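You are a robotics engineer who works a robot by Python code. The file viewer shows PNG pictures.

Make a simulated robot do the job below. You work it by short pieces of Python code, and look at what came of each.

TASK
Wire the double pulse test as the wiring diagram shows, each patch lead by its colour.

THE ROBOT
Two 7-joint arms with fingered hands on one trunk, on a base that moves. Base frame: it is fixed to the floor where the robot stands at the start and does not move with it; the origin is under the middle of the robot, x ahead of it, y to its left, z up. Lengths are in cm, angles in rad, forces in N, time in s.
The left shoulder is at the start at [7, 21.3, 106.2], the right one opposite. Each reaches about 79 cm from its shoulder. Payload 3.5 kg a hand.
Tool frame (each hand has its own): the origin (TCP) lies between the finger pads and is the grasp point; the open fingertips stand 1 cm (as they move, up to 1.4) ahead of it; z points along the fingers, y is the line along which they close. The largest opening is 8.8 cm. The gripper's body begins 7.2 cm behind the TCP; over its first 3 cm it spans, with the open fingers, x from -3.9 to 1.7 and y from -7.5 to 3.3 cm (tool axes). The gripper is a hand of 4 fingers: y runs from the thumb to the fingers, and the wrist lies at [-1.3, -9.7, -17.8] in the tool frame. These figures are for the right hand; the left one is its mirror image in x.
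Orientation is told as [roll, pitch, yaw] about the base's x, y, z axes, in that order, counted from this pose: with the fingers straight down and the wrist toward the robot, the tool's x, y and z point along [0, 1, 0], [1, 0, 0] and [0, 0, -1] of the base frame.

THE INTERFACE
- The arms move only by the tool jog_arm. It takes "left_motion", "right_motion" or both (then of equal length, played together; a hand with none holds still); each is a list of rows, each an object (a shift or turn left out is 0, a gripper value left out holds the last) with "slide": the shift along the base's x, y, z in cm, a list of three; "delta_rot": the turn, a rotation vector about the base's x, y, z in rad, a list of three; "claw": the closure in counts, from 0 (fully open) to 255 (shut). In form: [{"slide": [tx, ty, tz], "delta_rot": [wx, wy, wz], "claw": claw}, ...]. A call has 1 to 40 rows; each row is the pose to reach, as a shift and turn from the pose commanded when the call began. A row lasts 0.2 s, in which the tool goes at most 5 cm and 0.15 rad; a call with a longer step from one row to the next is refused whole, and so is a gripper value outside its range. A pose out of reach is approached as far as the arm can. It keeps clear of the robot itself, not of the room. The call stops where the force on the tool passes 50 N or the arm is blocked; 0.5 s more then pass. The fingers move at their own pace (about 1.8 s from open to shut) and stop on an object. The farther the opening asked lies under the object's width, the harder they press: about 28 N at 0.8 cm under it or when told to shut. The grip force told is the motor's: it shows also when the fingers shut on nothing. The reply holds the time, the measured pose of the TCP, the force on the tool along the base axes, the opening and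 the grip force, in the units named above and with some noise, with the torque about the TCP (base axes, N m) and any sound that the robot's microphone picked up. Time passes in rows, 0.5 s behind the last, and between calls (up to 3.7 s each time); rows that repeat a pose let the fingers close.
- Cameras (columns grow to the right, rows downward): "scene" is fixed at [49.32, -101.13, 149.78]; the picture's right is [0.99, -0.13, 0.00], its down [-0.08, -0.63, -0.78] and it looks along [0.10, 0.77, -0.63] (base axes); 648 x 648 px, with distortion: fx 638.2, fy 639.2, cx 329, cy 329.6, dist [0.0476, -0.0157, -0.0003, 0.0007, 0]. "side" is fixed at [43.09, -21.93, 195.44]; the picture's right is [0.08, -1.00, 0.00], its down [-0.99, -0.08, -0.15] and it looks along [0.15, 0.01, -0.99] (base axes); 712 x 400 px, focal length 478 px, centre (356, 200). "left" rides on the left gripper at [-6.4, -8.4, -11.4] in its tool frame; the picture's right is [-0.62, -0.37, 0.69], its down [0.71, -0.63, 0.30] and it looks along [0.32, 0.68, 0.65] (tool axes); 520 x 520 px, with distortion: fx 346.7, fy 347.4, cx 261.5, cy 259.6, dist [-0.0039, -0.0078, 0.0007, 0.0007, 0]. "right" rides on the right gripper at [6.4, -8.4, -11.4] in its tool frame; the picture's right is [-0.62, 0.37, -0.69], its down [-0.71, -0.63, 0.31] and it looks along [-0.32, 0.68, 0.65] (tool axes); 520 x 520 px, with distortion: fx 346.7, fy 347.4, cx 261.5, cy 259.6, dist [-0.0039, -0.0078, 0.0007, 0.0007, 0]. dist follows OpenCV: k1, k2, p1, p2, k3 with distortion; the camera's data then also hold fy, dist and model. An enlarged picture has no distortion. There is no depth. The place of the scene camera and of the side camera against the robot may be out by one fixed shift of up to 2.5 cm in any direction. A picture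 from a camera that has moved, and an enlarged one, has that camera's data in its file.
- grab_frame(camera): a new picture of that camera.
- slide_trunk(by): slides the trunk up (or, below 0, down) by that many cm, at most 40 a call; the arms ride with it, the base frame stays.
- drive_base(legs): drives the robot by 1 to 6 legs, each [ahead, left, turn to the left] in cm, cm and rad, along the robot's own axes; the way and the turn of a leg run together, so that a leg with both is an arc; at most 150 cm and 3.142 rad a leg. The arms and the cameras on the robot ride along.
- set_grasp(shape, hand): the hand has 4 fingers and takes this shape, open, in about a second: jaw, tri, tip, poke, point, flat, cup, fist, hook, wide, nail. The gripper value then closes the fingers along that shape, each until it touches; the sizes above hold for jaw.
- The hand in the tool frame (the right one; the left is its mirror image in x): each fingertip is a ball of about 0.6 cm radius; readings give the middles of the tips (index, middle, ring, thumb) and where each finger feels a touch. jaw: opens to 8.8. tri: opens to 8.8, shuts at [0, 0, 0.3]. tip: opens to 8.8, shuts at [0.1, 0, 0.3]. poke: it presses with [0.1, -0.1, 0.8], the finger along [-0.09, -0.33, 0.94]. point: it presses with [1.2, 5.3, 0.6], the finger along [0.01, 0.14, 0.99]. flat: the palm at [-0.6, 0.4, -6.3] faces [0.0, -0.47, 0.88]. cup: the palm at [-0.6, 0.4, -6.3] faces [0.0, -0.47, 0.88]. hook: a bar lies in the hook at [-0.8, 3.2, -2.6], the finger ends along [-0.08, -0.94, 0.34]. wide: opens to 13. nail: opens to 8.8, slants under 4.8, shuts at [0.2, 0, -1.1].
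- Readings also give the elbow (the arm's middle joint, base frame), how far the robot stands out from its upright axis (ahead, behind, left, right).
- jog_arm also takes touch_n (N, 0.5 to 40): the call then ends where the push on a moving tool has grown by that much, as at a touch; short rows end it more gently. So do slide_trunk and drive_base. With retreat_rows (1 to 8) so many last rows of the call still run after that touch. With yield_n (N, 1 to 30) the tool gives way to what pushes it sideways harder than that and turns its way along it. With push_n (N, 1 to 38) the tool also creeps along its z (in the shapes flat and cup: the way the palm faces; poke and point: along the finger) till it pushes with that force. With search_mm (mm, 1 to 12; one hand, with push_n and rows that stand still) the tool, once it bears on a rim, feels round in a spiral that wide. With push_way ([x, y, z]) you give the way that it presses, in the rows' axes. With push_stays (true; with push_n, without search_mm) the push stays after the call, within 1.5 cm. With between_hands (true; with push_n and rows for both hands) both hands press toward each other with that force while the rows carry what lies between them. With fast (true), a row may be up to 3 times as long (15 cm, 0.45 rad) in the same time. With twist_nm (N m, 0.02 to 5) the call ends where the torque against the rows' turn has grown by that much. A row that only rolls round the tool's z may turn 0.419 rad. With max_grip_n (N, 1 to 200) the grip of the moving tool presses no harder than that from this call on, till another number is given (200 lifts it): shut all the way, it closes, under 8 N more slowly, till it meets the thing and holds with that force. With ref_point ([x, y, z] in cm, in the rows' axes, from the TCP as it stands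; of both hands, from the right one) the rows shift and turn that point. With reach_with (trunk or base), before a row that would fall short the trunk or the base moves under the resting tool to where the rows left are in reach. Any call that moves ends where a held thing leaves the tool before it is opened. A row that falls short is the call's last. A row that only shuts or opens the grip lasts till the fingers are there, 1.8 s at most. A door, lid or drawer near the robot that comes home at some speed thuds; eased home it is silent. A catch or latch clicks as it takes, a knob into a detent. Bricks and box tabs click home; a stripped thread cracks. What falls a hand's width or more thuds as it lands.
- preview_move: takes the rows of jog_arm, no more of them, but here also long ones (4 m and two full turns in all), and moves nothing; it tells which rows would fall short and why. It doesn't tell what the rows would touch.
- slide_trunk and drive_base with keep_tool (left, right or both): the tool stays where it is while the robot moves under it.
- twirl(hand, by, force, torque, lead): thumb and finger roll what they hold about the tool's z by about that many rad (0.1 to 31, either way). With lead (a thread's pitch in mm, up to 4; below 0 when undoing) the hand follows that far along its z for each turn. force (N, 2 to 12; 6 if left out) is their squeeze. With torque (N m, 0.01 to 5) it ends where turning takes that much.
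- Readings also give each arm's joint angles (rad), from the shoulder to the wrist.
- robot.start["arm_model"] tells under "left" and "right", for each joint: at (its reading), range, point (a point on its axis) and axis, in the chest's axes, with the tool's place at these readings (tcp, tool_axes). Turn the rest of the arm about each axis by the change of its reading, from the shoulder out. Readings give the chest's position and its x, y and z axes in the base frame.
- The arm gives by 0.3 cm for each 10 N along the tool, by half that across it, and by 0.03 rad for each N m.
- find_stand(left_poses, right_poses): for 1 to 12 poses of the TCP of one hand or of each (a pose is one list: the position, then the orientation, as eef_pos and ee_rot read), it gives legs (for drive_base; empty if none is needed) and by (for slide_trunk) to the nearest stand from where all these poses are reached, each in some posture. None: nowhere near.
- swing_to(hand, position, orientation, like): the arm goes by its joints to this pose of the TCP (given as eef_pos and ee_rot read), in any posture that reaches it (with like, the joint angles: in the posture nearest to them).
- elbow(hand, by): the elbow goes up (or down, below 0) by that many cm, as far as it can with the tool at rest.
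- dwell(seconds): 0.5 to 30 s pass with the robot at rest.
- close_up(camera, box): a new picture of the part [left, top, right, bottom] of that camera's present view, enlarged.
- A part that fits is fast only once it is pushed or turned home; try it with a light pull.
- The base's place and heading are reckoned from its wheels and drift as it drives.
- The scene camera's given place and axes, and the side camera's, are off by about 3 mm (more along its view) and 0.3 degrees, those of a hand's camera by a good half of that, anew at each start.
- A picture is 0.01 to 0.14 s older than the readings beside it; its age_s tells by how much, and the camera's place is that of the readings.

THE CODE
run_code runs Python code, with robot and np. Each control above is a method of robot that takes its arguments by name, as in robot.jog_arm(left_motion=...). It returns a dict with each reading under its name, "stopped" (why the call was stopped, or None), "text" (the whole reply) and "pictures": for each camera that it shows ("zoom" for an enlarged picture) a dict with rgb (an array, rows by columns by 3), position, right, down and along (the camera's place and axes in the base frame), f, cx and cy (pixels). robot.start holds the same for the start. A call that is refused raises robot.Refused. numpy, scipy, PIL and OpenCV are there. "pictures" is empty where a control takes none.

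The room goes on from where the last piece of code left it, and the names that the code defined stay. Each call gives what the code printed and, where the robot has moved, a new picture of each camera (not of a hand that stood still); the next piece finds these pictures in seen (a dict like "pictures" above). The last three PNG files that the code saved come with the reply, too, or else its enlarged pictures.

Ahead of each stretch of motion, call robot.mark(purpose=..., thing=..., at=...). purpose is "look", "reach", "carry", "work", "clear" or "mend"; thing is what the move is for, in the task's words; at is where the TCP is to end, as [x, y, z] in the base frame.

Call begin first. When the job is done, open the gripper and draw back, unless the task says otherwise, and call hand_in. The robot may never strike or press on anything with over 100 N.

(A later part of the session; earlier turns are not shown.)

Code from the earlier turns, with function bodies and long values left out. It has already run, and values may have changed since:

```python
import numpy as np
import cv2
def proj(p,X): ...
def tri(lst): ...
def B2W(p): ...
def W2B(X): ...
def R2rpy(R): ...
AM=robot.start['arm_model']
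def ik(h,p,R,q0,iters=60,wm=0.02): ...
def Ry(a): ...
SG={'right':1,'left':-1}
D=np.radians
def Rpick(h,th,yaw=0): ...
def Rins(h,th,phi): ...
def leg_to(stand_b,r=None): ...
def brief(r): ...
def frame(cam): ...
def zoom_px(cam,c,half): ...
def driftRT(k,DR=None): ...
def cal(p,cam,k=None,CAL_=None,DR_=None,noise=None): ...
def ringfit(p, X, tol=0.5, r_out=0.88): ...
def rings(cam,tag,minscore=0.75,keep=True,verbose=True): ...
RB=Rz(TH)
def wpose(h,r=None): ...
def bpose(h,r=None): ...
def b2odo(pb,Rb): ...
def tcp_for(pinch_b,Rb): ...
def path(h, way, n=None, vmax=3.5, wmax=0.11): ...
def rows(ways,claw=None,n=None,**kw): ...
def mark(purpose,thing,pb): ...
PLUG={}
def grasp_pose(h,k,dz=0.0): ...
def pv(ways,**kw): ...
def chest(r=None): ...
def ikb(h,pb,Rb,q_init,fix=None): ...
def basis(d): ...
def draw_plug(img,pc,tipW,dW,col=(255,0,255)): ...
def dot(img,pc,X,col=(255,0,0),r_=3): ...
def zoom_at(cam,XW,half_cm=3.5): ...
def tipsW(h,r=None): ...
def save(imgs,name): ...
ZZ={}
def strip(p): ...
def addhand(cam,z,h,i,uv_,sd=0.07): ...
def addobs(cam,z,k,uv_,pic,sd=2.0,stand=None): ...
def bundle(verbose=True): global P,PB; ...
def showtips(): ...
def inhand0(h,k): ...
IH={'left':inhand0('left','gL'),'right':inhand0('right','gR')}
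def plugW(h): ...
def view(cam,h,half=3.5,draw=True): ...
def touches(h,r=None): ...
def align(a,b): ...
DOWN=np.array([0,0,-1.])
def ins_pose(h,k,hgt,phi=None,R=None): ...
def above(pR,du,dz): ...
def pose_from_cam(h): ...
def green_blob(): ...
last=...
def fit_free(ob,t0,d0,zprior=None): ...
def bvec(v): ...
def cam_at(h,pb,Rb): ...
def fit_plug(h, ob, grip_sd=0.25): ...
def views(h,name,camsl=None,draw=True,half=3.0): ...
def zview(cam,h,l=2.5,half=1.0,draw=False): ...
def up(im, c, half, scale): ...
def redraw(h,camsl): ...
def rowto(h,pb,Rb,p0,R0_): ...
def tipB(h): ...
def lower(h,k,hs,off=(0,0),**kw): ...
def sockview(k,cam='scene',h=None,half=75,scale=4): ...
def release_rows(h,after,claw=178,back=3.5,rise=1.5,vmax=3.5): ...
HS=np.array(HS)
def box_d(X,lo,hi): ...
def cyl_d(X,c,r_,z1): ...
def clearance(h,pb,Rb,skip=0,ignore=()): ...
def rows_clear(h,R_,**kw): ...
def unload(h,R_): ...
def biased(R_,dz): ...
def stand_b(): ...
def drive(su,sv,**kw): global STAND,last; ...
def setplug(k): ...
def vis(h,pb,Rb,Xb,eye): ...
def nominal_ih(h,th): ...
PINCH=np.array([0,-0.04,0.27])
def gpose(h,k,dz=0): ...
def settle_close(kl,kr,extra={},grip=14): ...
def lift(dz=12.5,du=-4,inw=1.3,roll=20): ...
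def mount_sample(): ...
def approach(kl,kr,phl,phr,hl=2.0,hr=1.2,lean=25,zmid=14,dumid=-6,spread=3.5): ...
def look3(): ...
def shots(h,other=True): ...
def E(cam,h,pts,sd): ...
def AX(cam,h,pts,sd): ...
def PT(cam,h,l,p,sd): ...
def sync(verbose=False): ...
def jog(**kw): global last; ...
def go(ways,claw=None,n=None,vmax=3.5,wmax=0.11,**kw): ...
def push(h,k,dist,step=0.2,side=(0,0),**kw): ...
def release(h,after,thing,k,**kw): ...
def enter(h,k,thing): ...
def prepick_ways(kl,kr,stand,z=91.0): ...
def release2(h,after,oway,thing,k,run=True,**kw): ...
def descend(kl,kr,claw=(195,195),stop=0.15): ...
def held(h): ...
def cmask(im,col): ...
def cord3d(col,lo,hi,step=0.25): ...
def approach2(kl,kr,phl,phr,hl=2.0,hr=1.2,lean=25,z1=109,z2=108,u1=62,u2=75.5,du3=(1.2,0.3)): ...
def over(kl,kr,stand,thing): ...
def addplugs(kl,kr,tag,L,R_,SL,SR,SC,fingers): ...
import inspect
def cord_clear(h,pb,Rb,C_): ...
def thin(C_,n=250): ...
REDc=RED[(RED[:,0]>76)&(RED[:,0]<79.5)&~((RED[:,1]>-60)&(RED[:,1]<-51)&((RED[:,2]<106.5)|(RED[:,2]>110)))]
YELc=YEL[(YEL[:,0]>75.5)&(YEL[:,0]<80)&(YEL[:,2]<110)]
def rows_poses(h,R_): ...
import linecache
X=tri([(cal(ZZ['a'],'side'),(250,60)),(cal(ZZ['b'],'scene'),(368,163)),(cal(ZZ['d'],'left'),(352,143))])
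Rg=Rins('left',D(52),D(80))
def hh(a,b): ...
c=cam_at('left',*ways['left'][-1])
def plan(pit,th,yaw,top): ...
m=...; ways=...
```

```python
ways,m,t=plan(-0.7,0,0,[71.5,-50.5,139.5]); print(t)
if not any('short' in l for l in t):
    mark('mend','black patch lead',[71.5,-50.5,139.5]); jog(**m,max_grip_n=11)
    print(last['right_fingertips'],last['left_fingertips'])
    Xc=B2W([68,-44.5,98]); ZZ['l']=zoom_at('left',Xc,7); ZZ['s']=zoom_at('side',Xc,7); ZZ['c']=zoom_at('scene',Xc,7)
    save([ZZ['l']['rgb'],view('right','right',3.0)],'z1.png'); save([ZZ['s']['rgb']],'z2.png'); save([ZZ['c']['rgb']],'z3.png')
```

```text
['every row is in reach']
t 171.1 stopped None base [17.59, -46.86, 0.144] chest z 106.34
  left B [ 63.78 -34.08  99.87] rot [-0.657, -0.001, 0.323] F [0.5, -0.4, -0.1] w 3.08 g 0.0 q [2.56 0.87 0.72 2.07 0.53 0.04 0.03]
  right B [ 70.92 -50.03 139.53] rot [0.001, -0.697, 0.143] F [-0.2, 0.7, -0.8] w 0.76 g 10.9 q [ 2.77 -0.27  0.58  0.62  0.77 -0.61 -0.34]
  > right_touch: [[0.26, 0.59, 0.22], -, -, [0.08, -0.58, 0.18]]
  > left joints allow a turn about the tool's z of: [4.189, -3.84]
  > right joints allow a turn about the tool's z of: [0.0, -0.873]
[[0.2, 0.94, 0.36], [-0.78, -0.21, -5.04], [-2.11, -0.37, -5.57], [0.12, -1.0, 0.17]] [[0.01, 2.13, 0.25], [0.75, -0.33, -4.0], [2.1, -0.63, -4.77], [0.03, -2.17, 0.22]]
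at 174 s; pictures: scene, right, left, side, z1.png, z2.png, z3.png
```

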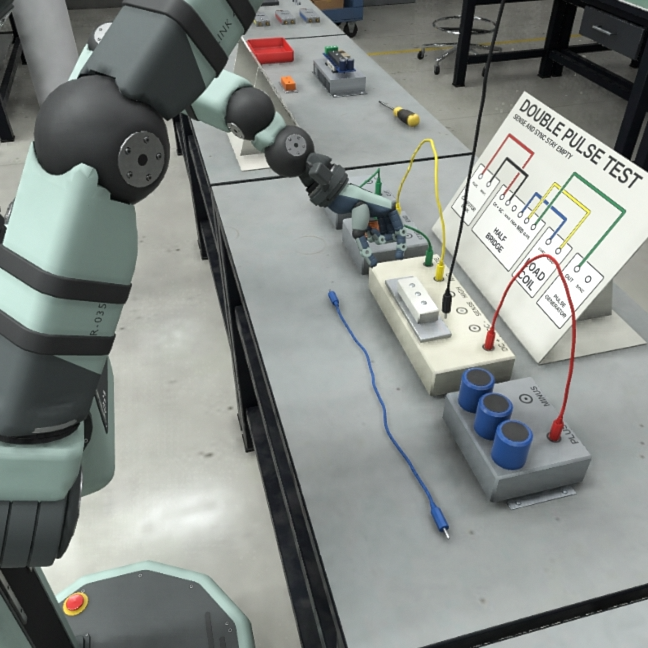

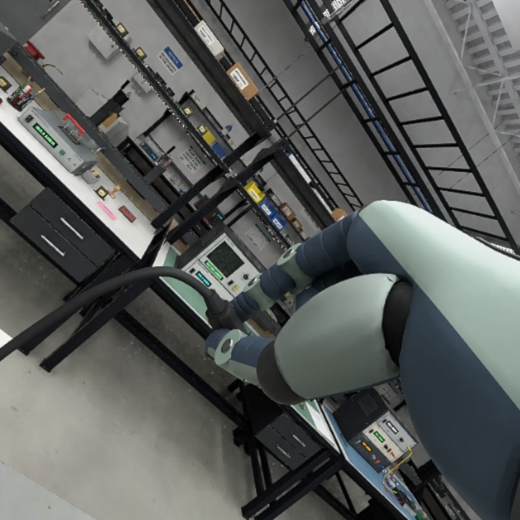

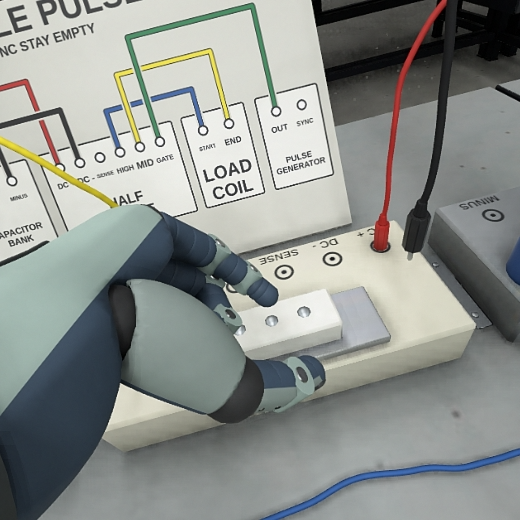

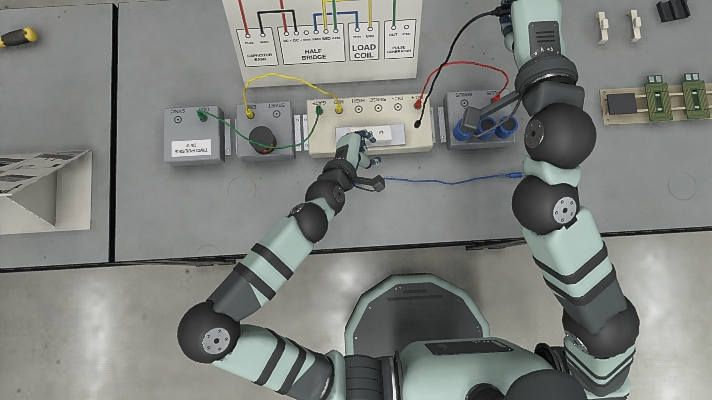

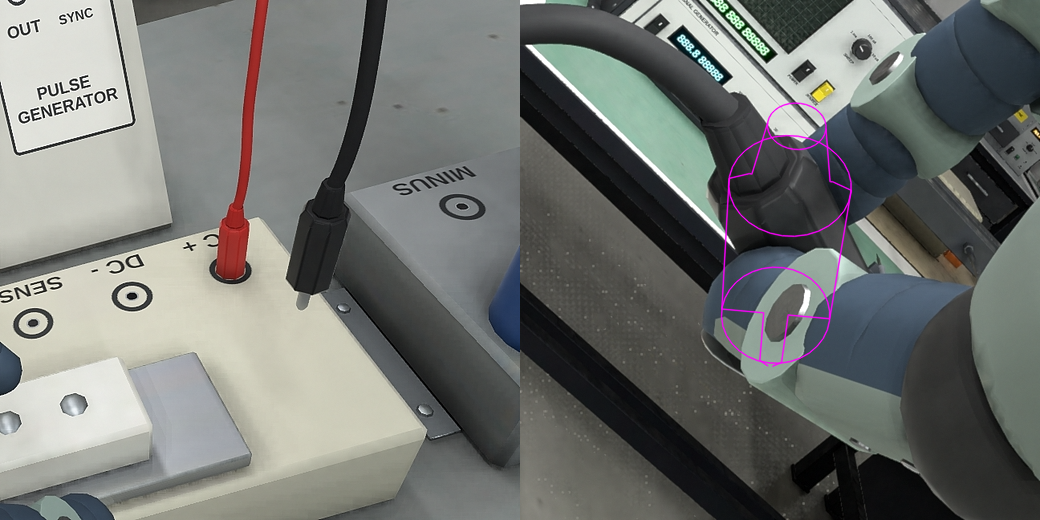

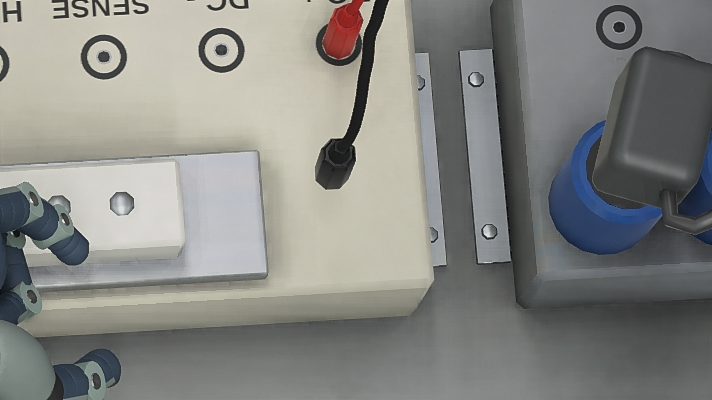

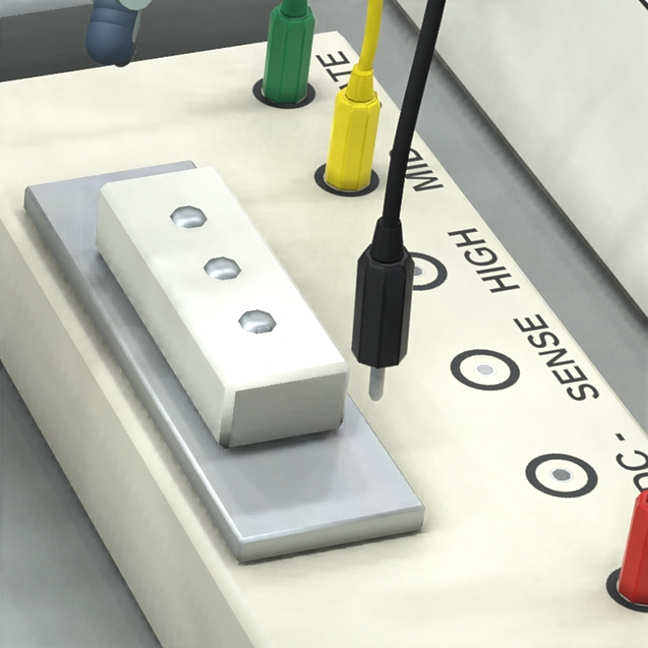

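```python
t,d=fit_free([('left',ZZ['l'],0.15,(302,304),2),('left',ZZ['l'],5.0,(333,183),3),('side',ZZ['s'],5.0,(345,144),2),('scene',ZZ['c'],0.15,(375,396),2),('scene',ZZ['c'],5.0,(391,221),2)],np.array([68,-44.5,96.]),DOWN)
sync(True)
Xc=RB@(t-2.5*d); ZZ['l']=zoom_at('left',Xc,4); ZZ['s']=zoom_at('side',Xc,4); ZZ['c']=zoom_at('scene',Xc,4)
ims=[]
for cam,k in (('left','l'),('side','s'),('scene','c')):
    im=ZZ[k]['rgb'].copy(); draw_plug(im,cal(ZZ[k],cam),RB@t,RB@d); ims.append(im)
for i,im in enumerate(ims): save([im],f'z{i+1}.png')
```

```text
tip [ 69.61 -44.12  95.11] d [ 0.022 -0.028 -0.999] sd [0.05 0.05 0.04 0.01 0.01] res [-0.9 -5.5 -2.8 -3.9  0.1 -0.8 -3.2  1.3 -2.2  3.3  0.1  0. ]
right camera pose - reading [-0.01 -0.01  0.01]
left camera pose - reading [0. 0. 0.]
at 180 s; pictures: z1.png, z2.png, z3.png
```

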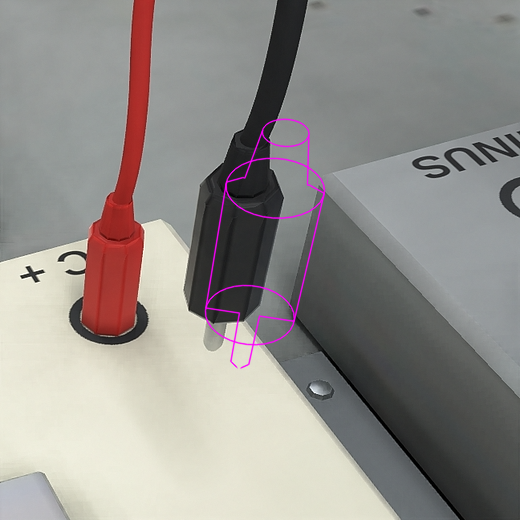

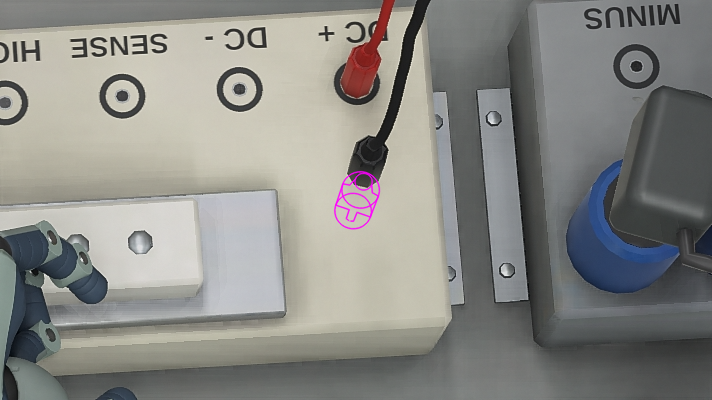

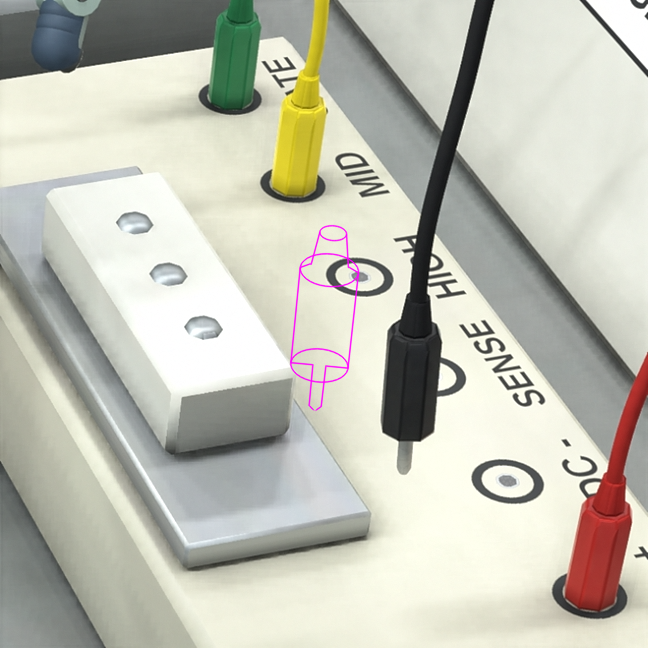

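```python
def blob(cam,X,half,col,ksz):
    z=zoom_at(cam,X,half); m_=cmask(z['rgb'],col).astype(np.uint8); m_=cv2.morphologyEx(m_,cv2.MORPH_CLOSE,np.ones((5,5),np.uint8)); m_=cv2.morphologyEx(m_,cv2.MORPH_OPEN,np.ones((ksz,ksz),np.uint8))
    n,lab,st,ce=cv2.connectedComponentsWithStats(m_); c0=proj(cal(z,cam),X)
    if n<2: return z,None
    i=1+np.argmin(np.linalg.norm(ce[1:]-c0,axis=1)); return z,ce[i]
def where():
    a,pa=blob('scene',Xc,4,'k',29); b,pb=blob('side',Xc,4,'k',21)
    return np.round(W2B(tri([(cal(a,'scene'),pa),(cal(b,'side'),pb)])),2) if pa is not None and pb is not None else (pa,pb)
print(where())
for s_ in (4,0.5,0.5):
    last=robot.dwell(seconds=s_); print(last['time_s'],where(),last['right_fingertips'][0],last['right_fingertips'][3])
sync(); save([view('right','right',3.0),zoom_at('left',Xc,4)['rgb']],'z1.png')
```

```text
[ 72.17 -45.7   95.62]
189.6 (None, array([386.48026316, 217.42434211])) [0.2, 0.19, 0.27] [-0.09, -0.38, 0.18]
191.4 (None, array([388.55938697, 218.81992337])) [0.26, -0.11, 0.24] [-0.63, -0.05, 0.05]
191.9 (None, array([390.29525862, 219.42456897])) [0.32, -0.2, 0.18] [-0.62, 0.03, 0.08]
at 195 s; pictures: scene, right, side, z1.png
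```

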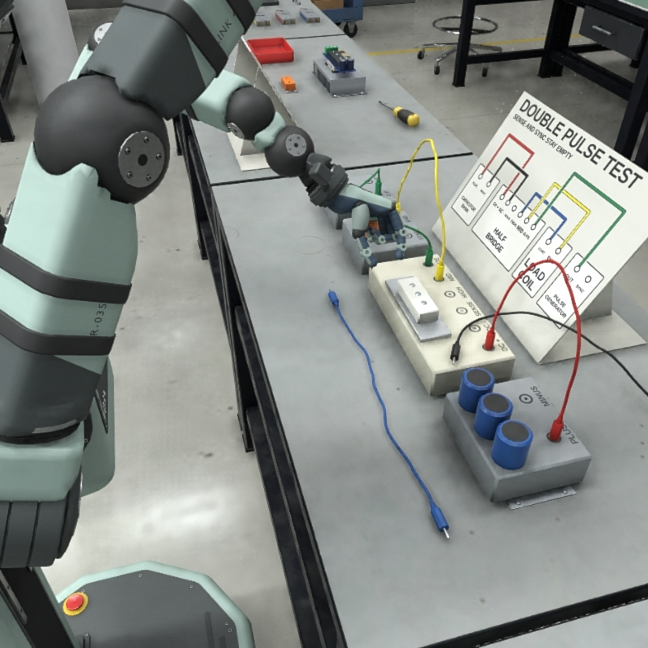

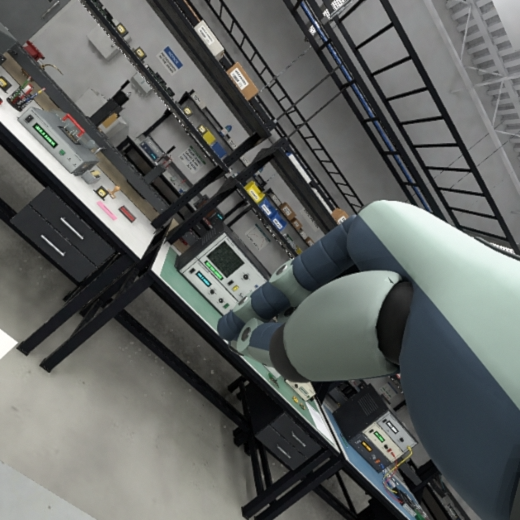

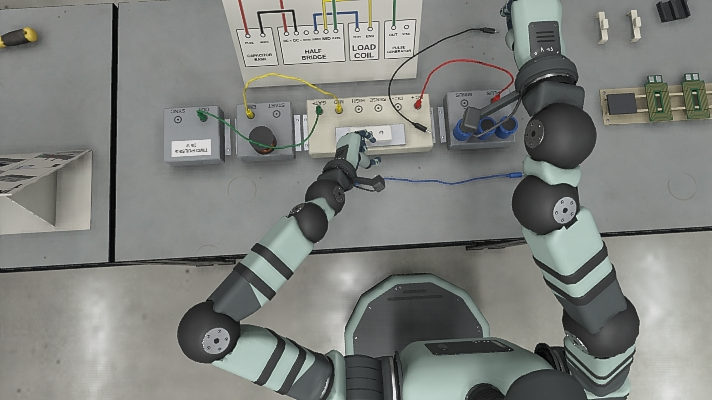

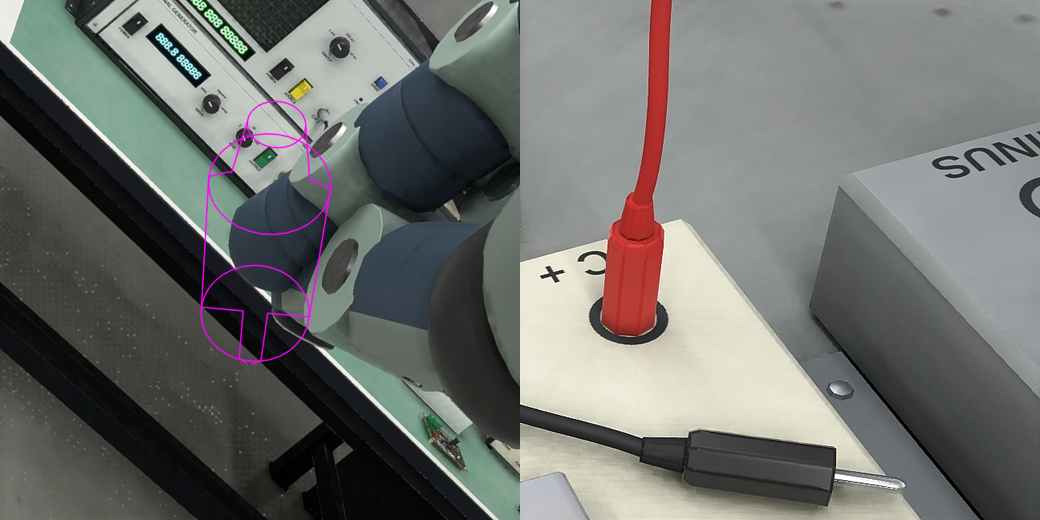

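```python
sync(True)
ZZ['a']=zoom_px('side',(440,85),105); ZZ['b']=zoom_px('scene',(545,350),103); ZZ['d']=zoom_px('left',(400,250),120)
save([ZZ['a']['rgb']],'z1.png'); save([ZZ['b']['rgb']],'z2.png'); save([frame('left')['rgb'],ZZ['d']['rgb']],'z3.png')
print(last['text'])
```

```text
right camera pose - reading [0.01 0.   0.  ]
left camera pose - reading [0. 0. 0.]
time_s: 191.9
left_eef_pos: [67.97, -24.72, 99.86]
left_ee_rot: [-0.657, -0.001, 0.323]
left_wrist_force: [-0.1, -0.2, -0.4]
left_mean force: [-0.03, 0.0, -0.33]
left_wrist_torque: [0.02, 0.02, -0.01]
left_gripper_width: 3.08
left_grip_force: 0.1
left_shape: tip
left_fingertips: [[0.01, 2.13, 0.25], [0.75, -0.33, -4.0], [2.1, -0.63, -4.77], [0.03, -2.17, 0.22]]
left_joint angles: [2.555, 0.867, 0.717, 2.068, 0.531, 0.038, 0.03]
left_elbow: [31.65, -1.86, 122.44]
right_eef_pos: [77.42, -39.49, 139.48]
right_ee_rot: [0.002, -0.695, 0.145]
right_wrist_force: [0.9, 0.0, 0.1]
right_mean force: [-0.33, -0.04, -0.33]
right_wrist_torque: [-0.02, 0.02, 0.02]
right_gripper_width: 0.0
right_grip_force: 11.1
right_shape: tip
right_fingertips: [[0.32, -0.2, 0.18], [-0.68, -0.35, -4.55], [-2.1, -0.57, -5.25], [-0.62, 0.03, 0.08]]
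right_joint angles: [2.763, -0.271, 0.572, 0.614, 0.764, -0.616, -0.335]
right_elbow: [38.75, -56.09, 131.63]
trunk travel left (down, up): [-62.7, 21.3]
robot x, y, heading: [17.59, -46.86, 0.144]
stands out: [61.4, 26.5, 50.4, 27.7]
chest position: [17.93, -46.8, 106.35]
chest axes: [[0.9901, 0.1405, -0.0028], [-0.1405, 0.9901, -0.0014], [0.0025, 0.0018, 1.0]]
at 199 s; pictures: z1.png, z2.png, z3.png
```

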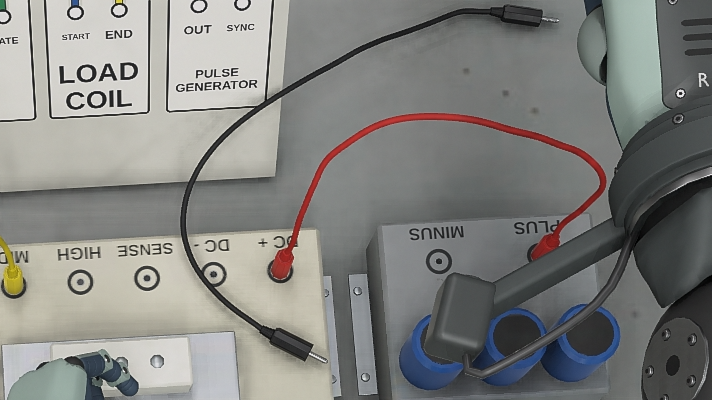

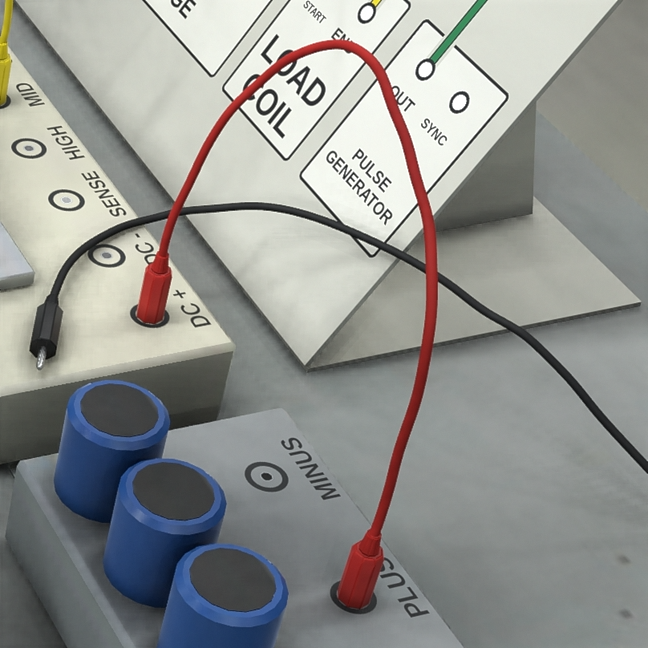

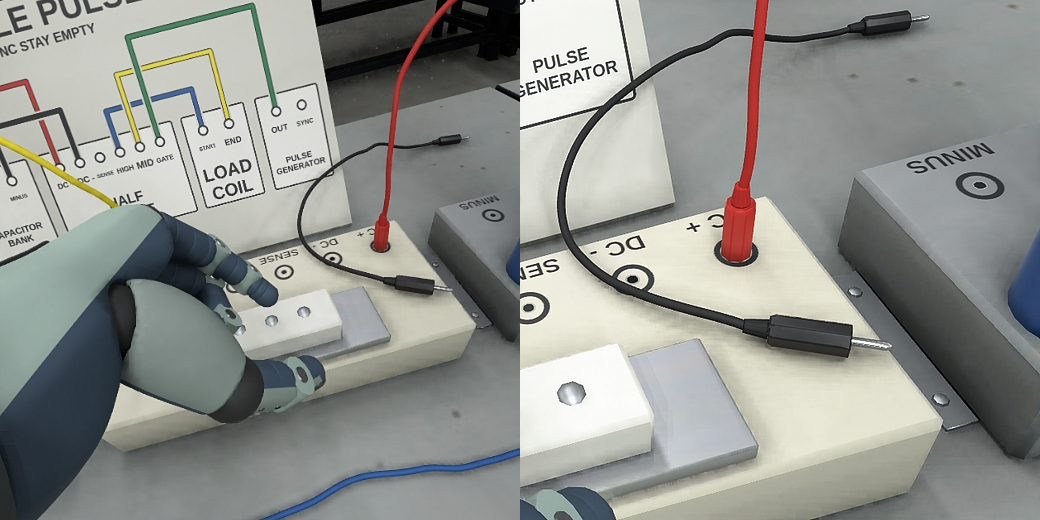

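```python
tA,dA=fit_free([('side',ZZ['a'],0.15,(326,361),1.5),('side',ZZ['a'],5.0,(261,329),1.5),('scene',ZZ['b'],0.15,(41,365),2),('scene',ZZ['b'],5.0,(54,295),2),('left',ZZ['d'],0.15,(368,346),2),('left',ZZ['d'],5.0,(224,324),2)],np.array([70.,-48,89.6]),np.array([-.5,-.85,0]))
tB,dB=fit_free([('side',ZZ['a'],0.15,(558,20),1.5),('side',ZZ['a'],5.0,(491,12),1.5),('left',ZZ['d'],0.15,(408,17),2),('left',ZZ['d'],5.0,(329,28),2)],np.array([92.,-68,84.6]),np.array([-.2,-.95,0]))
PLUG['kA']=(tA,dA); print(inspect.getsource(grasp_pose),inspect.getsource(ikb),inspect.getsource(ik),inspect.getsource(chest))
ZZ['s']=zoom_at('side',RB@(tA-2.5*dA),3); ZZ['l']=zoom_at('left',RB@(tA-2.5*dA),4)
ims=[]
for cam,k in (('left','l'),('side','s')):
    im=ZZ[k]['rgb'].copy(); draw_plug(im,cal(ZZ[k],cam),RB@tA,RB@dA); ims.append(im)
save([ims[0]],'z1.png'); save([ims[1]],'z2.png')
```

```text
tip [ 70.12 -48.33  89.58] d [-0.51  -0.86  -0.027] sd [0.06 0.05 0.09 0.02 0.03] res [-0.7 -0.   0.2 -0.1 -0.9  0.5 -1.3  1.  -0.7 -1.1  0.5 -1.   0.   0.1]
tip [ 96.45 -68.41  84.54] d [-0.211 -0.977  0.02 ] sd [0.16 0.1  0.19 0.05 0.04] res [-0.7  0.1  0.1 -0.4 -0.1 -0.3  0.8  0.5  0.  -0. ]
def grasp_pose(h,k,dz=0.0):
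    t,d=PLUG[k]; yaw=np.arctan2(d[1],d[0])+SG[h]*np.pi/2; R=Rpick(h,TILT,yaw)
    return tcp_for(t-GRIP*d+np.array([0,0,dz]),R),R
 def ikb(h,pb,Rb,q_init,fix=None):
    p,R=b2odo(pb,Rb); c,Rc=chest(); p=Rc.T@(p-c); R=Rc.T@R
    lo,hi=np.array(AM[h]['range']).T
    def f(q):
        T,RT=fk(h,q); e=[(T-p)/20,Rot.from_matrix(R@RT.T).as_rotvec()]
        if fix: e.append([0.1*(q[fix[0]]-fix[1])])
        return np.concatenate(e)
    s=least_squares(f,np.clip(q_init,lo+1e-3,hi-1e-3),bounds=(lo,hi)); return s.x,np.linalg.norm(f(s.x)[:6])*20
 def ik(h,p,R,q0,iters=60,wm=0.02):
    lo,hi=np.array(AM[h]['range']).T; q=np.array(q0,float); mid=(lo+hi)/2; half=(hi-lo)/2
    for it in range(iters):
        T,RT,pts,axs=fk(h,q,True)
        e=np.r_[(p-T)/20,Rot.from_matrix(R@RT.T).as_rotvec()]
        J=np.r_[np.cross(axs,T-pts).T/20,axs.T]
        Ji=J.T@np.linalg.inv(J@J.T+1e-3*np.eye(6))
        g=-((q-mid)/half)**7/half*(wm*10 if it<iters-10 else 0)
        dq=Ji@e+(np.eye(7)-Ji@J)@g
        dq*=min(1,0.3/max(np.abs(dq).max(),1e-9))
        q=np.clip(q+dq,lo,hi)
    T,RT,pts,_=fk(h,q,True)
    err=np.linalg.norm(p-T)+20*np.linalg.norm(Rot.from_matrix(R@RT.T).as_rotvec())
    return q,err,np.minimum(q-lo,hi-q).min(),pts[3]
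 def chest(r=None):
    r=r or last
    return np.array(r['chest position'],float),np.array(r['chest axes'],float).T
at 202 s; pictures: z1.png, z2.png
```

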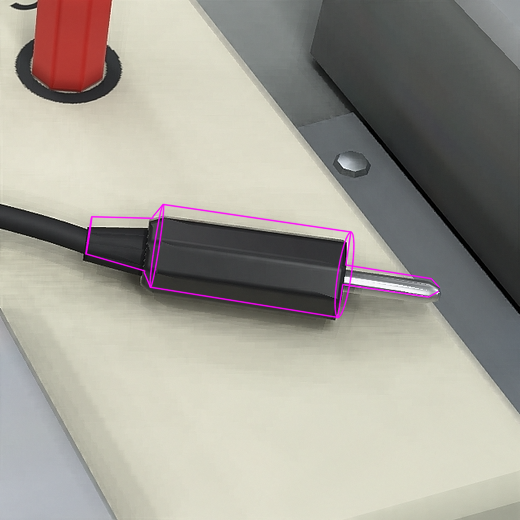

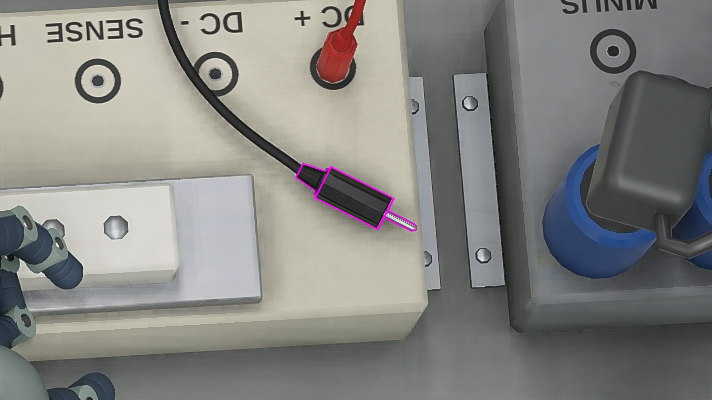

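```python
yawA=np.arctan2(dA[1],dA[0])+np.pi/2; RA=Rpick('right',0,yawA); cA=tA-2.6*dA; cA[2]=89.64; print(np.degrees(yawA),cA)
pA=cA+np.array([0,0,0.3])
ways={'right':[(np.array([68.5,-47,118.]),Ry(-0.2)@Rpick('right',0,yawA*0.6)),(pA+[-1.2,0,9],RA),(pA+[0,0,2.2],RA)],
      'left':[(np.array([57,-24,102.]),Rpick('left',D(-15))),(np.array([53,-12,101.]),Rpick('left',D(15))),(np.array([53,-10,100.]),Rpick('left',D(20)))]}
m=rows(ways,dict(left=165,right=172),vmax=3.8,wmax=0.11)
txt=[l for l in robot.preview_move(**m)['text'].split('\n') if 'fingertips' not in l]; print(len(m['left_motion']),txt)
for h in SG:
    PP=rows_poses(h,m[h+'_motion']); print(h,min(rows_clear(h,m[h+'_motion'])),min(cord_clear(h,*q,thin(REDc))[0] for q in PP),min(cord_clear(h,*q,thin(YELc))[0] for q in PP))
print([hh(a,b) for a,b in zip(rows_poses('left',m['left_motion']),rows_poses('right',m['right_motion']))])
print('at the plug',clearance('right',pA,RA,skip=2),cord_clear('right',pA,RA,thin(REDc)))
q0=last['right_joint angles']
for tgt,Rt in [(pA,RA),([78,-44,122],Ry(-0.45)@Rpick('right',0,-0.3)),([81,-46,140],Ry(-0.9)@Rpick('right',0,0)),([81,-46,140],Ry(-1.1)@Rpick('right',0,0)),([79,-42,141],Ry(-1.0)@Rpick('right',0,0)),([56,-31,140],Ry(-0.9)@Rpick('right',0,0)),([55,-33,130],Ry(-0.7)@Rpick('right',0,0)),([55,-73,85],Rpick('right',0,0))]:
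    print(np.round(tgt),pv({'right':[(np.array(tgt,float),Rt)]}))
```

```text
-30.668048917478316 [ 71.44761232 -46.09084408  89.64      ]
18 ["right hand would fall short: row 5, 6, 7, 8, 9, 10, 11, 12, 13, 14, 15, 16, 17, 18 (row 5: the arm would meet the robot's body; short by 3.4 cm and 0.105 rad; the last pose is in reach with the trunk moved by -5.0 cm; with reach_with the robot looks for a place from which the rows are in reach)"]
right (2.27, 'bridge', 0) 2.43 10.67
left (7.81, 'module', 0) 16.3 9.7
[26.7, 26.0, 24.8, 23.1, 21.3, 19.6, 18.2, 17.3, 16.8, 17.1, 17.9, 18.3, 18.7, 19.5, 20.4, 21.3, 21.8, 22.0]
at the plug (1.66, 'bridge', 2) (2.01, 5, array([ 77. , -46. ,  96.2]))
[ 71. -46.  90.] (20, ["right hand would fall short: row 19 (row 19: the arm would meet the robot's body; short by 1.0 cm and 0.017 rad; the last pose is in reach with the trunk moved by -5.0 cm; with reach_with the robot looks for a place from which the rows are in reach)"])
[ 78 -44 122] (9, ["right hand would fall short: row 3, 4, 5, 6, 7, 8, 9 (row 3: the arm would meet the robot's body; short by 2.8 cm and 0.052 rad; the last pose is in reach with the trunk moved by 15.0 cm; with reach_with the robot looks for a place from which the rows are in reach)"])
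[ 81 -46 140] (5, ["right hand would fall short: row 2, 3, 4, 5 (row 2: the arm would meet the robot's body; short by 2.6 cm and 0.052 rad; the last pose is in reach with the trunk moved by 15.0 cm; with reach_with the robot looks for a place from which the rows are in reach)"])
[ 81 -46 140] (6, ["right hand would fall short: row 3, 4, 5, 6 (row 3: the arm would meet the robot's body; short by 1.0 cm and 0.035 rad; another posture of the arm reaches the last pose; with reach_with the robot looks for a place from which the rows are in reach)"])
[ 79 -42 141] (6, ["right hand would fall short: row 2, 3, 4, 5, 6 (row 2: the arm would meet the robot's body; short by 1.7 cm and 0.052 rad; the last pose is in reach with the trunk moved by 15.0 cm; with reach_with the robot looks for a place from which the rows are in reach)"])
[ 56 -31 140] (11, ["right hand would fall short: row 4, 5, 6, 7, 8, 9, 10, 11 (row 4: the arm would meet the robot's body; short by 0.7 cm and 0.0 rad; the last pose is in reach with the trunk moved by 15.0 cm; with reach_with the robot looks for a place from which the rows are in reach)"])
[ 55 -33 130] (11, ["right hand would fall short: row 7, 8, 9, 10, 11 (row 7: the arm would meet the robot's body; short by 0.7 cm and 0.0 rad; no clear posture reaches the last pose from here; it does with the base -7.1 cm ahead and 7.1 to the left; it does with the tool turned by [0.175, -0.157, 0.122] rad about the base axes; with reach_with the robot looks for a place from which the rows are in reach)"])
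[ 55 -73  85] (24, ['every row is in reach'])
at 205 s; pictures: scene, side
```

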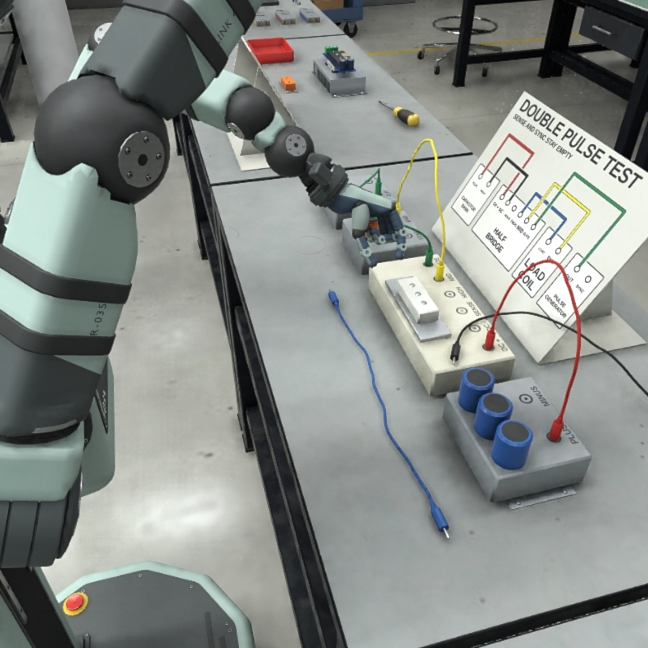

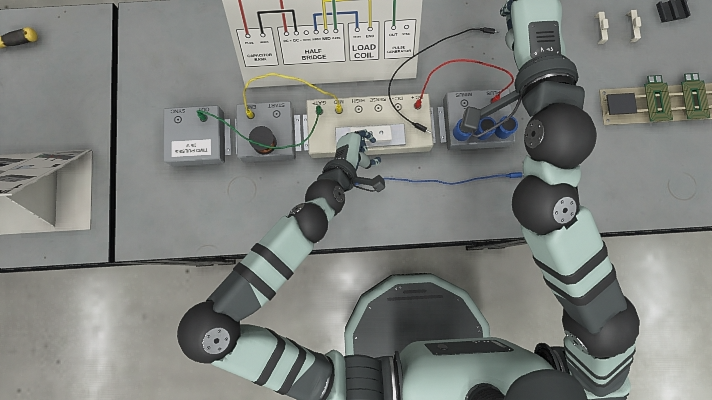

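```python
def iks(h,pb,Rb,q0,stand,dz=0):
    (u,v),_=stand_b(); pb=np.array(pb,float)-[stand[0]-u,stand[1]-v,dz]
    p,R=b2odo(pb,Rb); c,Rc=chest(); q,e,mg,el=ik(h,Rc.T@(p-c),Rc.T@R,q0); return np.round(q,2),round(e,2),round(mg,2),np.round(el)
print(np.round(AM['right']['range'],2))
seq=[(pA,RA),([76,-43,106],Ry(-0.15)@Rpick('right',0,-0.45)),([80,-45,123],Ry(-0.55)@Rpick('right',0,-0.25)),([81,-47,138],Ry(-0.95)@Rpick('right',0,0)),([78,-42,141],Ry(-1.0)@Rpick('right',0,0)),([66,-39,141],Ry(-0.9)@Rpick('right',0,0)),([56,-30,138],Ry(-0.8)@Rpick('right',0,0)),([55,-30,130],Ry(-0.6)@Rpick('right',0,0)),([55,-48,120],Ry(-0.3)@Rpick('right',0,0)),([55,-65,100],Rpick('right',0,0)),([55,-70,85],Rpick('right',0,0))]
for stand in ((12,-28),(12,-22)):
    q=np.array([2.5,0.2,0.7,1.7,0.8,-0.3,-0.1]); print(stand)
    for tgt,Rt in seq:
        r_=iks('right',tgt,Rt,q,stand); q=r_[0]; print(np.round(tgt),*r_)
def epose(pb,Rb):
    p,R=b2odo(np.array(pb,float),Rb); return [float(a) for a in p]+[float(a) for a in R2rpy(R)]
print(robot.find_stand(right_poses=[epose(*s) for s in seq])['text'])
```

```text
[[-1.15  2.97]
 [-0.4   2.57]
 [-2.57  2.57]
 [ 0.03  2.51]
 [-1.47  1.47]
 [-2.01  2.01]
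 [-3.    3.  ]]
(12, -28)
[ 71. -46.  90.] [ 2.29  0.15  0.6   1.58  0.93 -0.08  0.26] 0.0 0.54 [ 30. -24.  18.]
[ 76 -43 106] [ 2.46  0.06  0.66  1.27  0.99 -0.3   0.02] 0.0 0.46 [ 27. -21.  22.]
[ 80 -45 123] [ 2.57  0.19  0.79  1.11  0.88 -0.09 -0.33] 0.0 0.4 [ 24. -25.  24.]
[ 81 -47 138] [ 2.58  0.32  0.96  0.95  0.62  0.06 -0.79] 0.0 0.39 [ 23. -28.  24.]
[ 78 -42 141] [ 2.57  0.29  1.22  0.96  0.78  0.23 -0.88] 0.0 0.4 [ 23. -27.  24.]
[ 66 -39 141] [ 2.73  0.37  1.46  1.28  1.22  0.27 -0.69] 0.0 0.23 [ 18. -29.  26.]
[ 56 -30 138] [ 2.97  0.16  1.42  1.41  1.41  0.02 -0.32] 0.32 0.0 [ 12. -23.  29.]
[ 55 -30 130] [ 2.97  0.2   1.38  1.62  1.4  -0.14 -0.15] 0.22 0.0 [ 12. -24.  29.]
[ 55 -48 120] [ 2.96  0.75  1.2   1.98  1.38 -0.27 -0.38] 0.0 0.01 [ 12. -39.  23.]
[ 55 -65 100] [ 2.74  1.34  0.98  2.06  1.44 -0.06 -0.89] 0.0 0.02 [ 12. -49.   8.]
[ 55 -70  85] [ 2.24  1.64  1.04  2.04  1.11  0.22 -1.23] 0.0 0.36 [  8. -51.  -1.]
(12, -22)
[ 71. -46.  90.] [ 2.32  0.29  0.53  1.62  0.88 -0.04  0.15] 0.0 0.59 [ 30. -28.  18.]
[ 76 -43 106] [ 2.49  0.2   0.62  1.33  0.94 -0.25 -0.07] 0.0 0.48 [ 26. -25.  22.]
[ 80 -45 123] [ 2.58  0.33  0.77  1.15  0.83 -0.08 -0.43] 0.0 0.38 [ 24. -29.  23.]
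[ 81 -47 138] [ 2.58  0.44  0.95  0.95  0.57  0.01 -0.89] 0.0 0.39 [ 23. -32.  23.]
[ 78 -42 141] [ 2.56  0.43  1.23  1.01  0.74  0.2  -0.97] 0.0 0.4 [ 23. -31.  23.]
[ 66 -39 141] [ 2.71  0.53  1.5   1.34  1.21  0.27 -0.8 ] 0.0 0.25 [ 18. -34.  24.]
[ 56 -30 138] [ 2.97  0.35  1.43  1.55  1.41  0.04 -0.37] 0.21 0.0 [ 12. -29.  28.]
[ 55 -30 130] [ 2.97  0.39  1.38  1.75  1.41 -0.12 -0.21] 0.17 0.0 [ 12. -30.  28.]
[ 55 -48 120] [ 2.97  0.91  1.18  1.94  1.44 -0.24 -0.57] 0.03 0.0 [ 11. -43.  20.]
[ 55 -65 100] [ 2.72  1.44  1.02  1.87  1.47 -0.05 -1.15] 1.77 0.0 [ 11. -50.   5.]
[ 55 -70  85] [ 2.2   1.69  1.1   1.84  1.1   0.12 -1.45] 0.0 0.37 [  7. -51.  -2.]
legs: [[0.0, 15.0, 0.0]]
by: 20.0
at 208 s; pictures: scene, side
```

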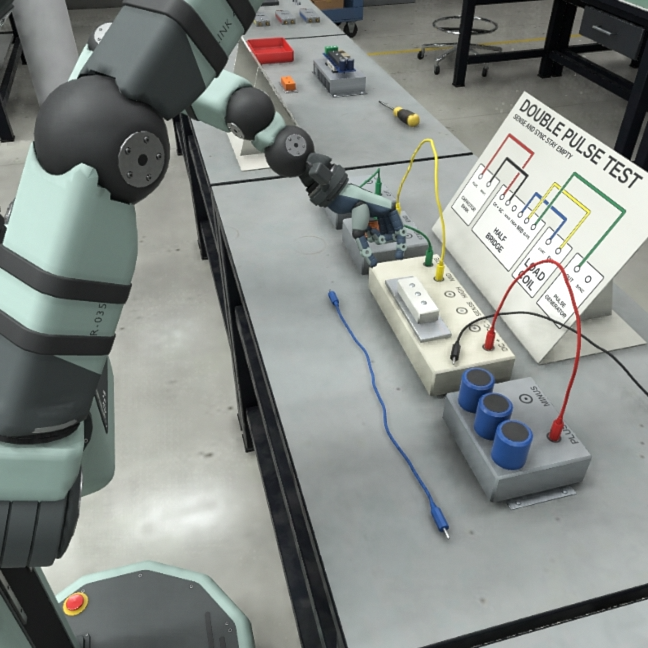

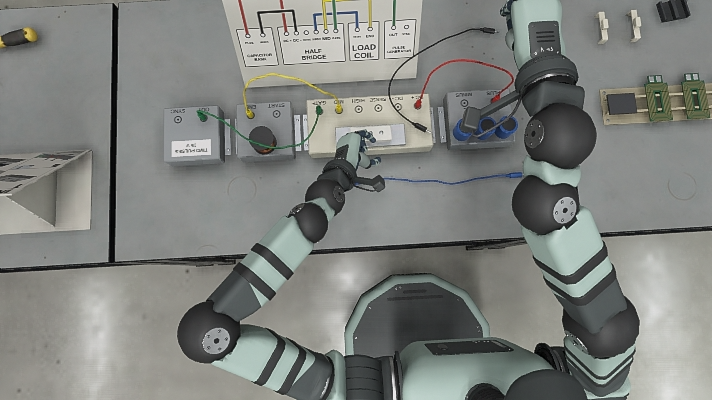

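```python
seq=[(pA,RA),([76,-43,106],Ry(-0.2)@Rpick('right',0,-0.45)),([80,-45,123],Ry(-0.65)@Rpick('right',0,-0.25)),([80.5,-47,138],Ry(-1.05)@Rpick('right',0,0)),([77,-42,141],Ry(-1.1)@Rpick('right',0,0)),([66,-39,141],Ry(-1.1)@Rpick('right',0,0)),([56,-31,138],Ry(-1.05)@Rpick('right',0,0)),([55,-31,130],Ry(-0.9)@Rpick('right',0,0)),([55,-48,120],Ry(-0.55)@Rpick('right',0,0)),([55,-65,100],Ry(-0.15)@Rpick('right',0,0)),([55,-70,85],Rpick('right',0,0))]
for stand,dz in (((9.5,-29),0),((9.5,-29),10)):
    q=np.array([2.5,0.2,0.7,1.7,0.8,-0.3,-0.1]); print(stand,dz)
    for tgt,Rt in seq:
        r_=iks('right',tgt,Rt,q,stand,dz); q=r_[0]; print(np.round(tgt),*r_)
(u,v),_=stand_b()
print(robot.find_stand(right_poses=[epose(np.array(s[0])-[9.5-u,-29-v,0],s[1]) for s in seq])['text'])
```

```text
(9.5, -29) 0
[ 71. -46.  90.] [ 2.23  0.09  0.6   1.42  0.93 -0.14  0.21] 0.0 0.49 [ 32. -22.  16.]
[ 76 -43 106] [ 2.39  0.01  0.66  1.15  0.97 -0.27  0.  ] 0.0 0.42 [ 28. -20.  20.]
[ 80 -45 123] [ 2.51  0.17  0.79  1.09  0.81  0.03 -0.3 ] 0.0 0.45 [ 26. -24.  23.]
[ 80. -47. 138.] [ 2.54  0.3   0.9   0.97  0.49  0.17 -0.75] 0.0 0.42 [ 24. -28.  23.]
[ 77 -42 141] [ 2.54  0.29  1.17  1.02  0.66  0.33 -0.85] 0.0 0.43 [ 24. -27.  23.]
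[ 66 -39 141] [ 2.59  0.43  1.55  1.42  1.1   0.59 -0.71] 0.0 0.37 [ 21. -31.  24.]
[ 56 -31 138] [ 2.92  0.22  1.4   1.64  1.34  0.36 -0.16] 0.0 0.05 [ 14. -25.  29.]
[ 55 -31 130] [2.95 0.22 1.33 1.86 1.35 0.23 0.07] 0.0 0.01 [ 13. -25.  29.]
[ 55 -48 120] [ 2.87  0.81  1.28  2.15  1.35  0.06 -0.25] 0.0 0.1 [ 14. -41.  21.]
[ 55 -65 100] [ 2.55  1.4   1.16  2.12  1.35  0.09 -0.87] 0.0 0.11 [ 12. -50.   6.]
[ 55 -70  85] [ 2.2   1.53  1.02  1.98  1.04  0.22 -1.18] 0.0 0.43 [ 11. -51.   1.]
(9.5, -29) 10
[ 71. -46.  90.] [2.   0.09 0.59 1.38 0.88 0.05 0.26] 0.0 0.49 [ 35. -22.  10.]
[ 76 -43 106] [ 2.24  0.07  0.69  1.32  0.93 -0.01  0.12] 0.0 0.47 [ 31. -21.  17.]
[ 80 -45 123] [ 2.43  0.27  0.78  1.38  0.76  0.31 -0.17] 0.0 0.54 [ 27. -27.  21.]
[ 80. -47. 138.] [ 2.5   0.47  0.87  1.37  0.4   0.48 -0.71] 0.0 0.47 [ 25. -32.  21.]
[ 77 -42 141] [ 2.45  0.47  1.17  1.44  0.61  0.64 -0.77] 0.0 0.51 [ 25. -32.  21.]
[ 66 -39 141] [ 2.54  0.52  1.43  1.81  1.15  0.76 -0.41] 0.0 0.32 [ 22. -33.  22.]
[ 56 -31 138] [2.96 0.17 1.25 2.02 1.36 0.44 0.29] 0.0 0.01 [ 13. -23.  29.]
[ 55 -31 130] [2.96 0.1  1.21 2.18 1.35 0.35 0.5 ] 0.0 0.01 [ 13. -22.  29.]
[ 55 -48 120] [ 2.78  0.85  1.15  2.46  1.29  0.31 -0.01] 0.0 0.06 [ 15. -42.  20.]
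[ 55 -65 100] [ 2.3   1.54  1.07  2.21  1.09  0.33 -0.98] 0.0 0.3 [ 10. -51.   1.]
[ 55 -70  85] [ 1.99  1.48  0.8   1.91  0.6   0.31 -1.29] 0.0 0.6 [ 12. -50.   0.]
legs: []
by: 10.0
at 210 s; pictures: scene, side
```

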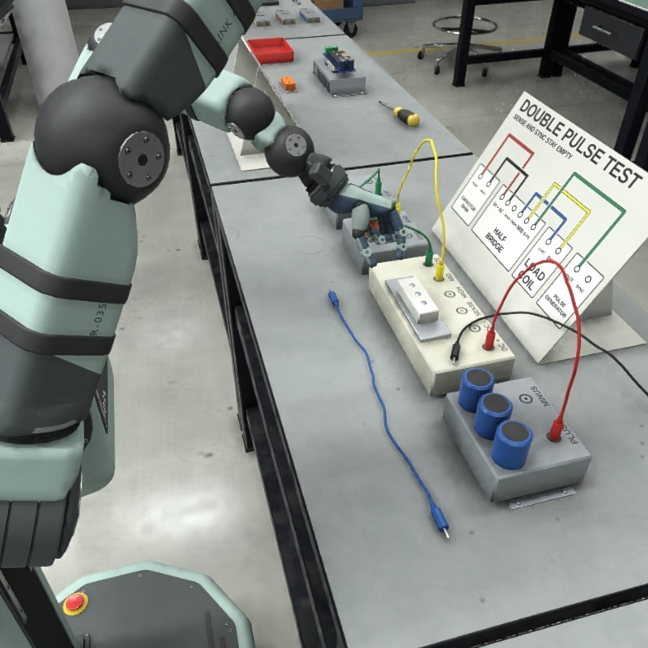

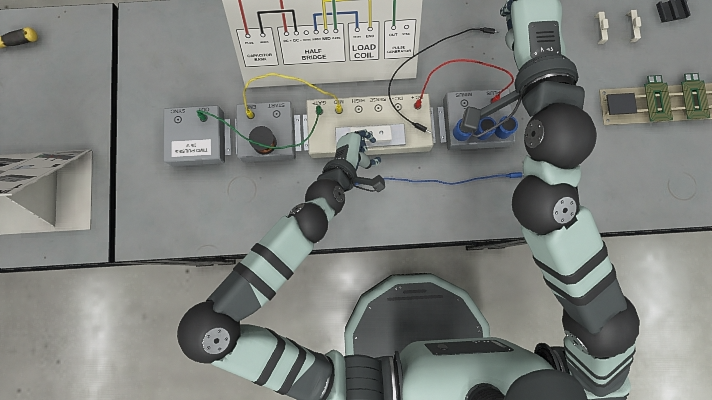

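```python
ways={'right':[(np.array([69,-60,124.]),Ry(-0.35)@Rpick('right',0,yawA*0.3)),(np.array([68.5,-66.5,104.]),RA)],
      'left':[(np.array([59,-30.5,101.5]),Rpick('left',D(-12))),(np.array([54,-28,102.]),Rpick('left',D(15)))]}
m=rows(ways,dict(left=165,right=120),vmax=4,wmax=0.12)
txt=[l for l in robot.preview_move(**m)['text'].split('\n') if 'fingertips' not in l]; print(len(m['left_motion']),txt)
for h in SG:
    PP=rows_poses(h,m[h+'_motion']); print(h,min(rows_clear(h,m[h+'_motion'])),min(cord_clear(h,*q,thin(REDc))[0] for q in PP),min(cord_clear(h,*q,thin(YELc))[0] for q in PP))
if not any('short' in l for l in txt):
    mark('mend','black patch lead',pA); jog(**m)
    last=robot.set_grasp(shape='tri',hand='right'); print(last['right_fingertips'])
    drive(9.5,-28); sync(); rings('right','17'); rings('left','17'); bundle()
    ZZ['r']=zoom_at('right',RB@(tA-2.5*dA),4); im=ZZ['r']['rgb'].copy(); draw_plug(im,cal(ZZ['r'],'right'),RB@tA,RB@dA); save([im],'z1.png')
```

```text
14 ['every row is in reach']
right (9.63, 'caps', 0) 7.62 32.62
left (7.79, 'module', 0) 16.21 9.67
t 215.7 stopped None base [17.59, -46.86, 0.144] chest z 106.29
  left B [ 53.56 -27.79 101.88] rot [0.256, 0.0, 0.141] F [0.8, 0.4, -0.3] w 3.08 g 0.1 q [ 2.82  0.57  0.89  2.29  1.22 -0.16 -0.17]
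  right B [ 68.09 -65.88 104.05] rot [0.003, -0.008, -0.385] F [0.4, -0.9, -0.2] w 4.64 g 0.0 q [ 2.57  0.15  0.7   1.53  1.1  -0.36  0.12]
  > left joints allow a turn about the tool's z of: [3.316, -1.571]
  > right joints allow a turn about the tool's z of: [0.698, -2.618]
[[0.71, 4.88, 0.23], [-0.79, 4.56, 0.44], [-2.14, -0.6, -4.7], [0.02, -5.0, 0.08]]
leg [-1.885 21.174  0.   ]
t 218.8 stopped None base [12.87, -26.04, 0.149] chest z 106.26
  left B [ 51.57  -6.28 101.84] rot [0.256, -0.002, 0.143] F [1.1, 0.0, -0.1] w 3.08 g 0.1 q [ 2.82  0.57  0.89  2.29  1.22 -0.16 -0.17]
  right B [ 66.12 -44.43 104.13] rot [0.001, -0.008, -0.382] F [-0.7, -1.2, -0.6] w 8.78 g 0.0 q [ 2.57  0.14  0.7   1.53  1.1  -0.36  0.11]
stand (array([  9.7020433 , -27.89199696]), np.float64(0.005042113332888676))
right MINUS [ 0.3  -0.08] 0.92
left START [0.2  0.09] 0.89
cost 51.3 n 160 drift [ 0.4391 -0.1371 -0.0043] z sock 89.04 z plug 84.6 hand res [-0.2 -1.4 -0.2 -0.4  0.6 -0.3  0.6 -0.9  1.2 -0.4 -0.3  0.  -0.1  1.
  0.1  0.6  0.5 -0.8  0.  -1.7 -0.4 -0.6  0.8  1.3 -0.4 -0.5 -0.1 -1. ]
  right [ 0.1042 -0.0537  0.4314 -0.0007 -0.0027 -0.0006]
  left [ 0.1244 -0.0426  0.1311 -0.0033 -0.0018  0.0021]
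at 219 s; pictures: scene, right, left, side, z1.png
```

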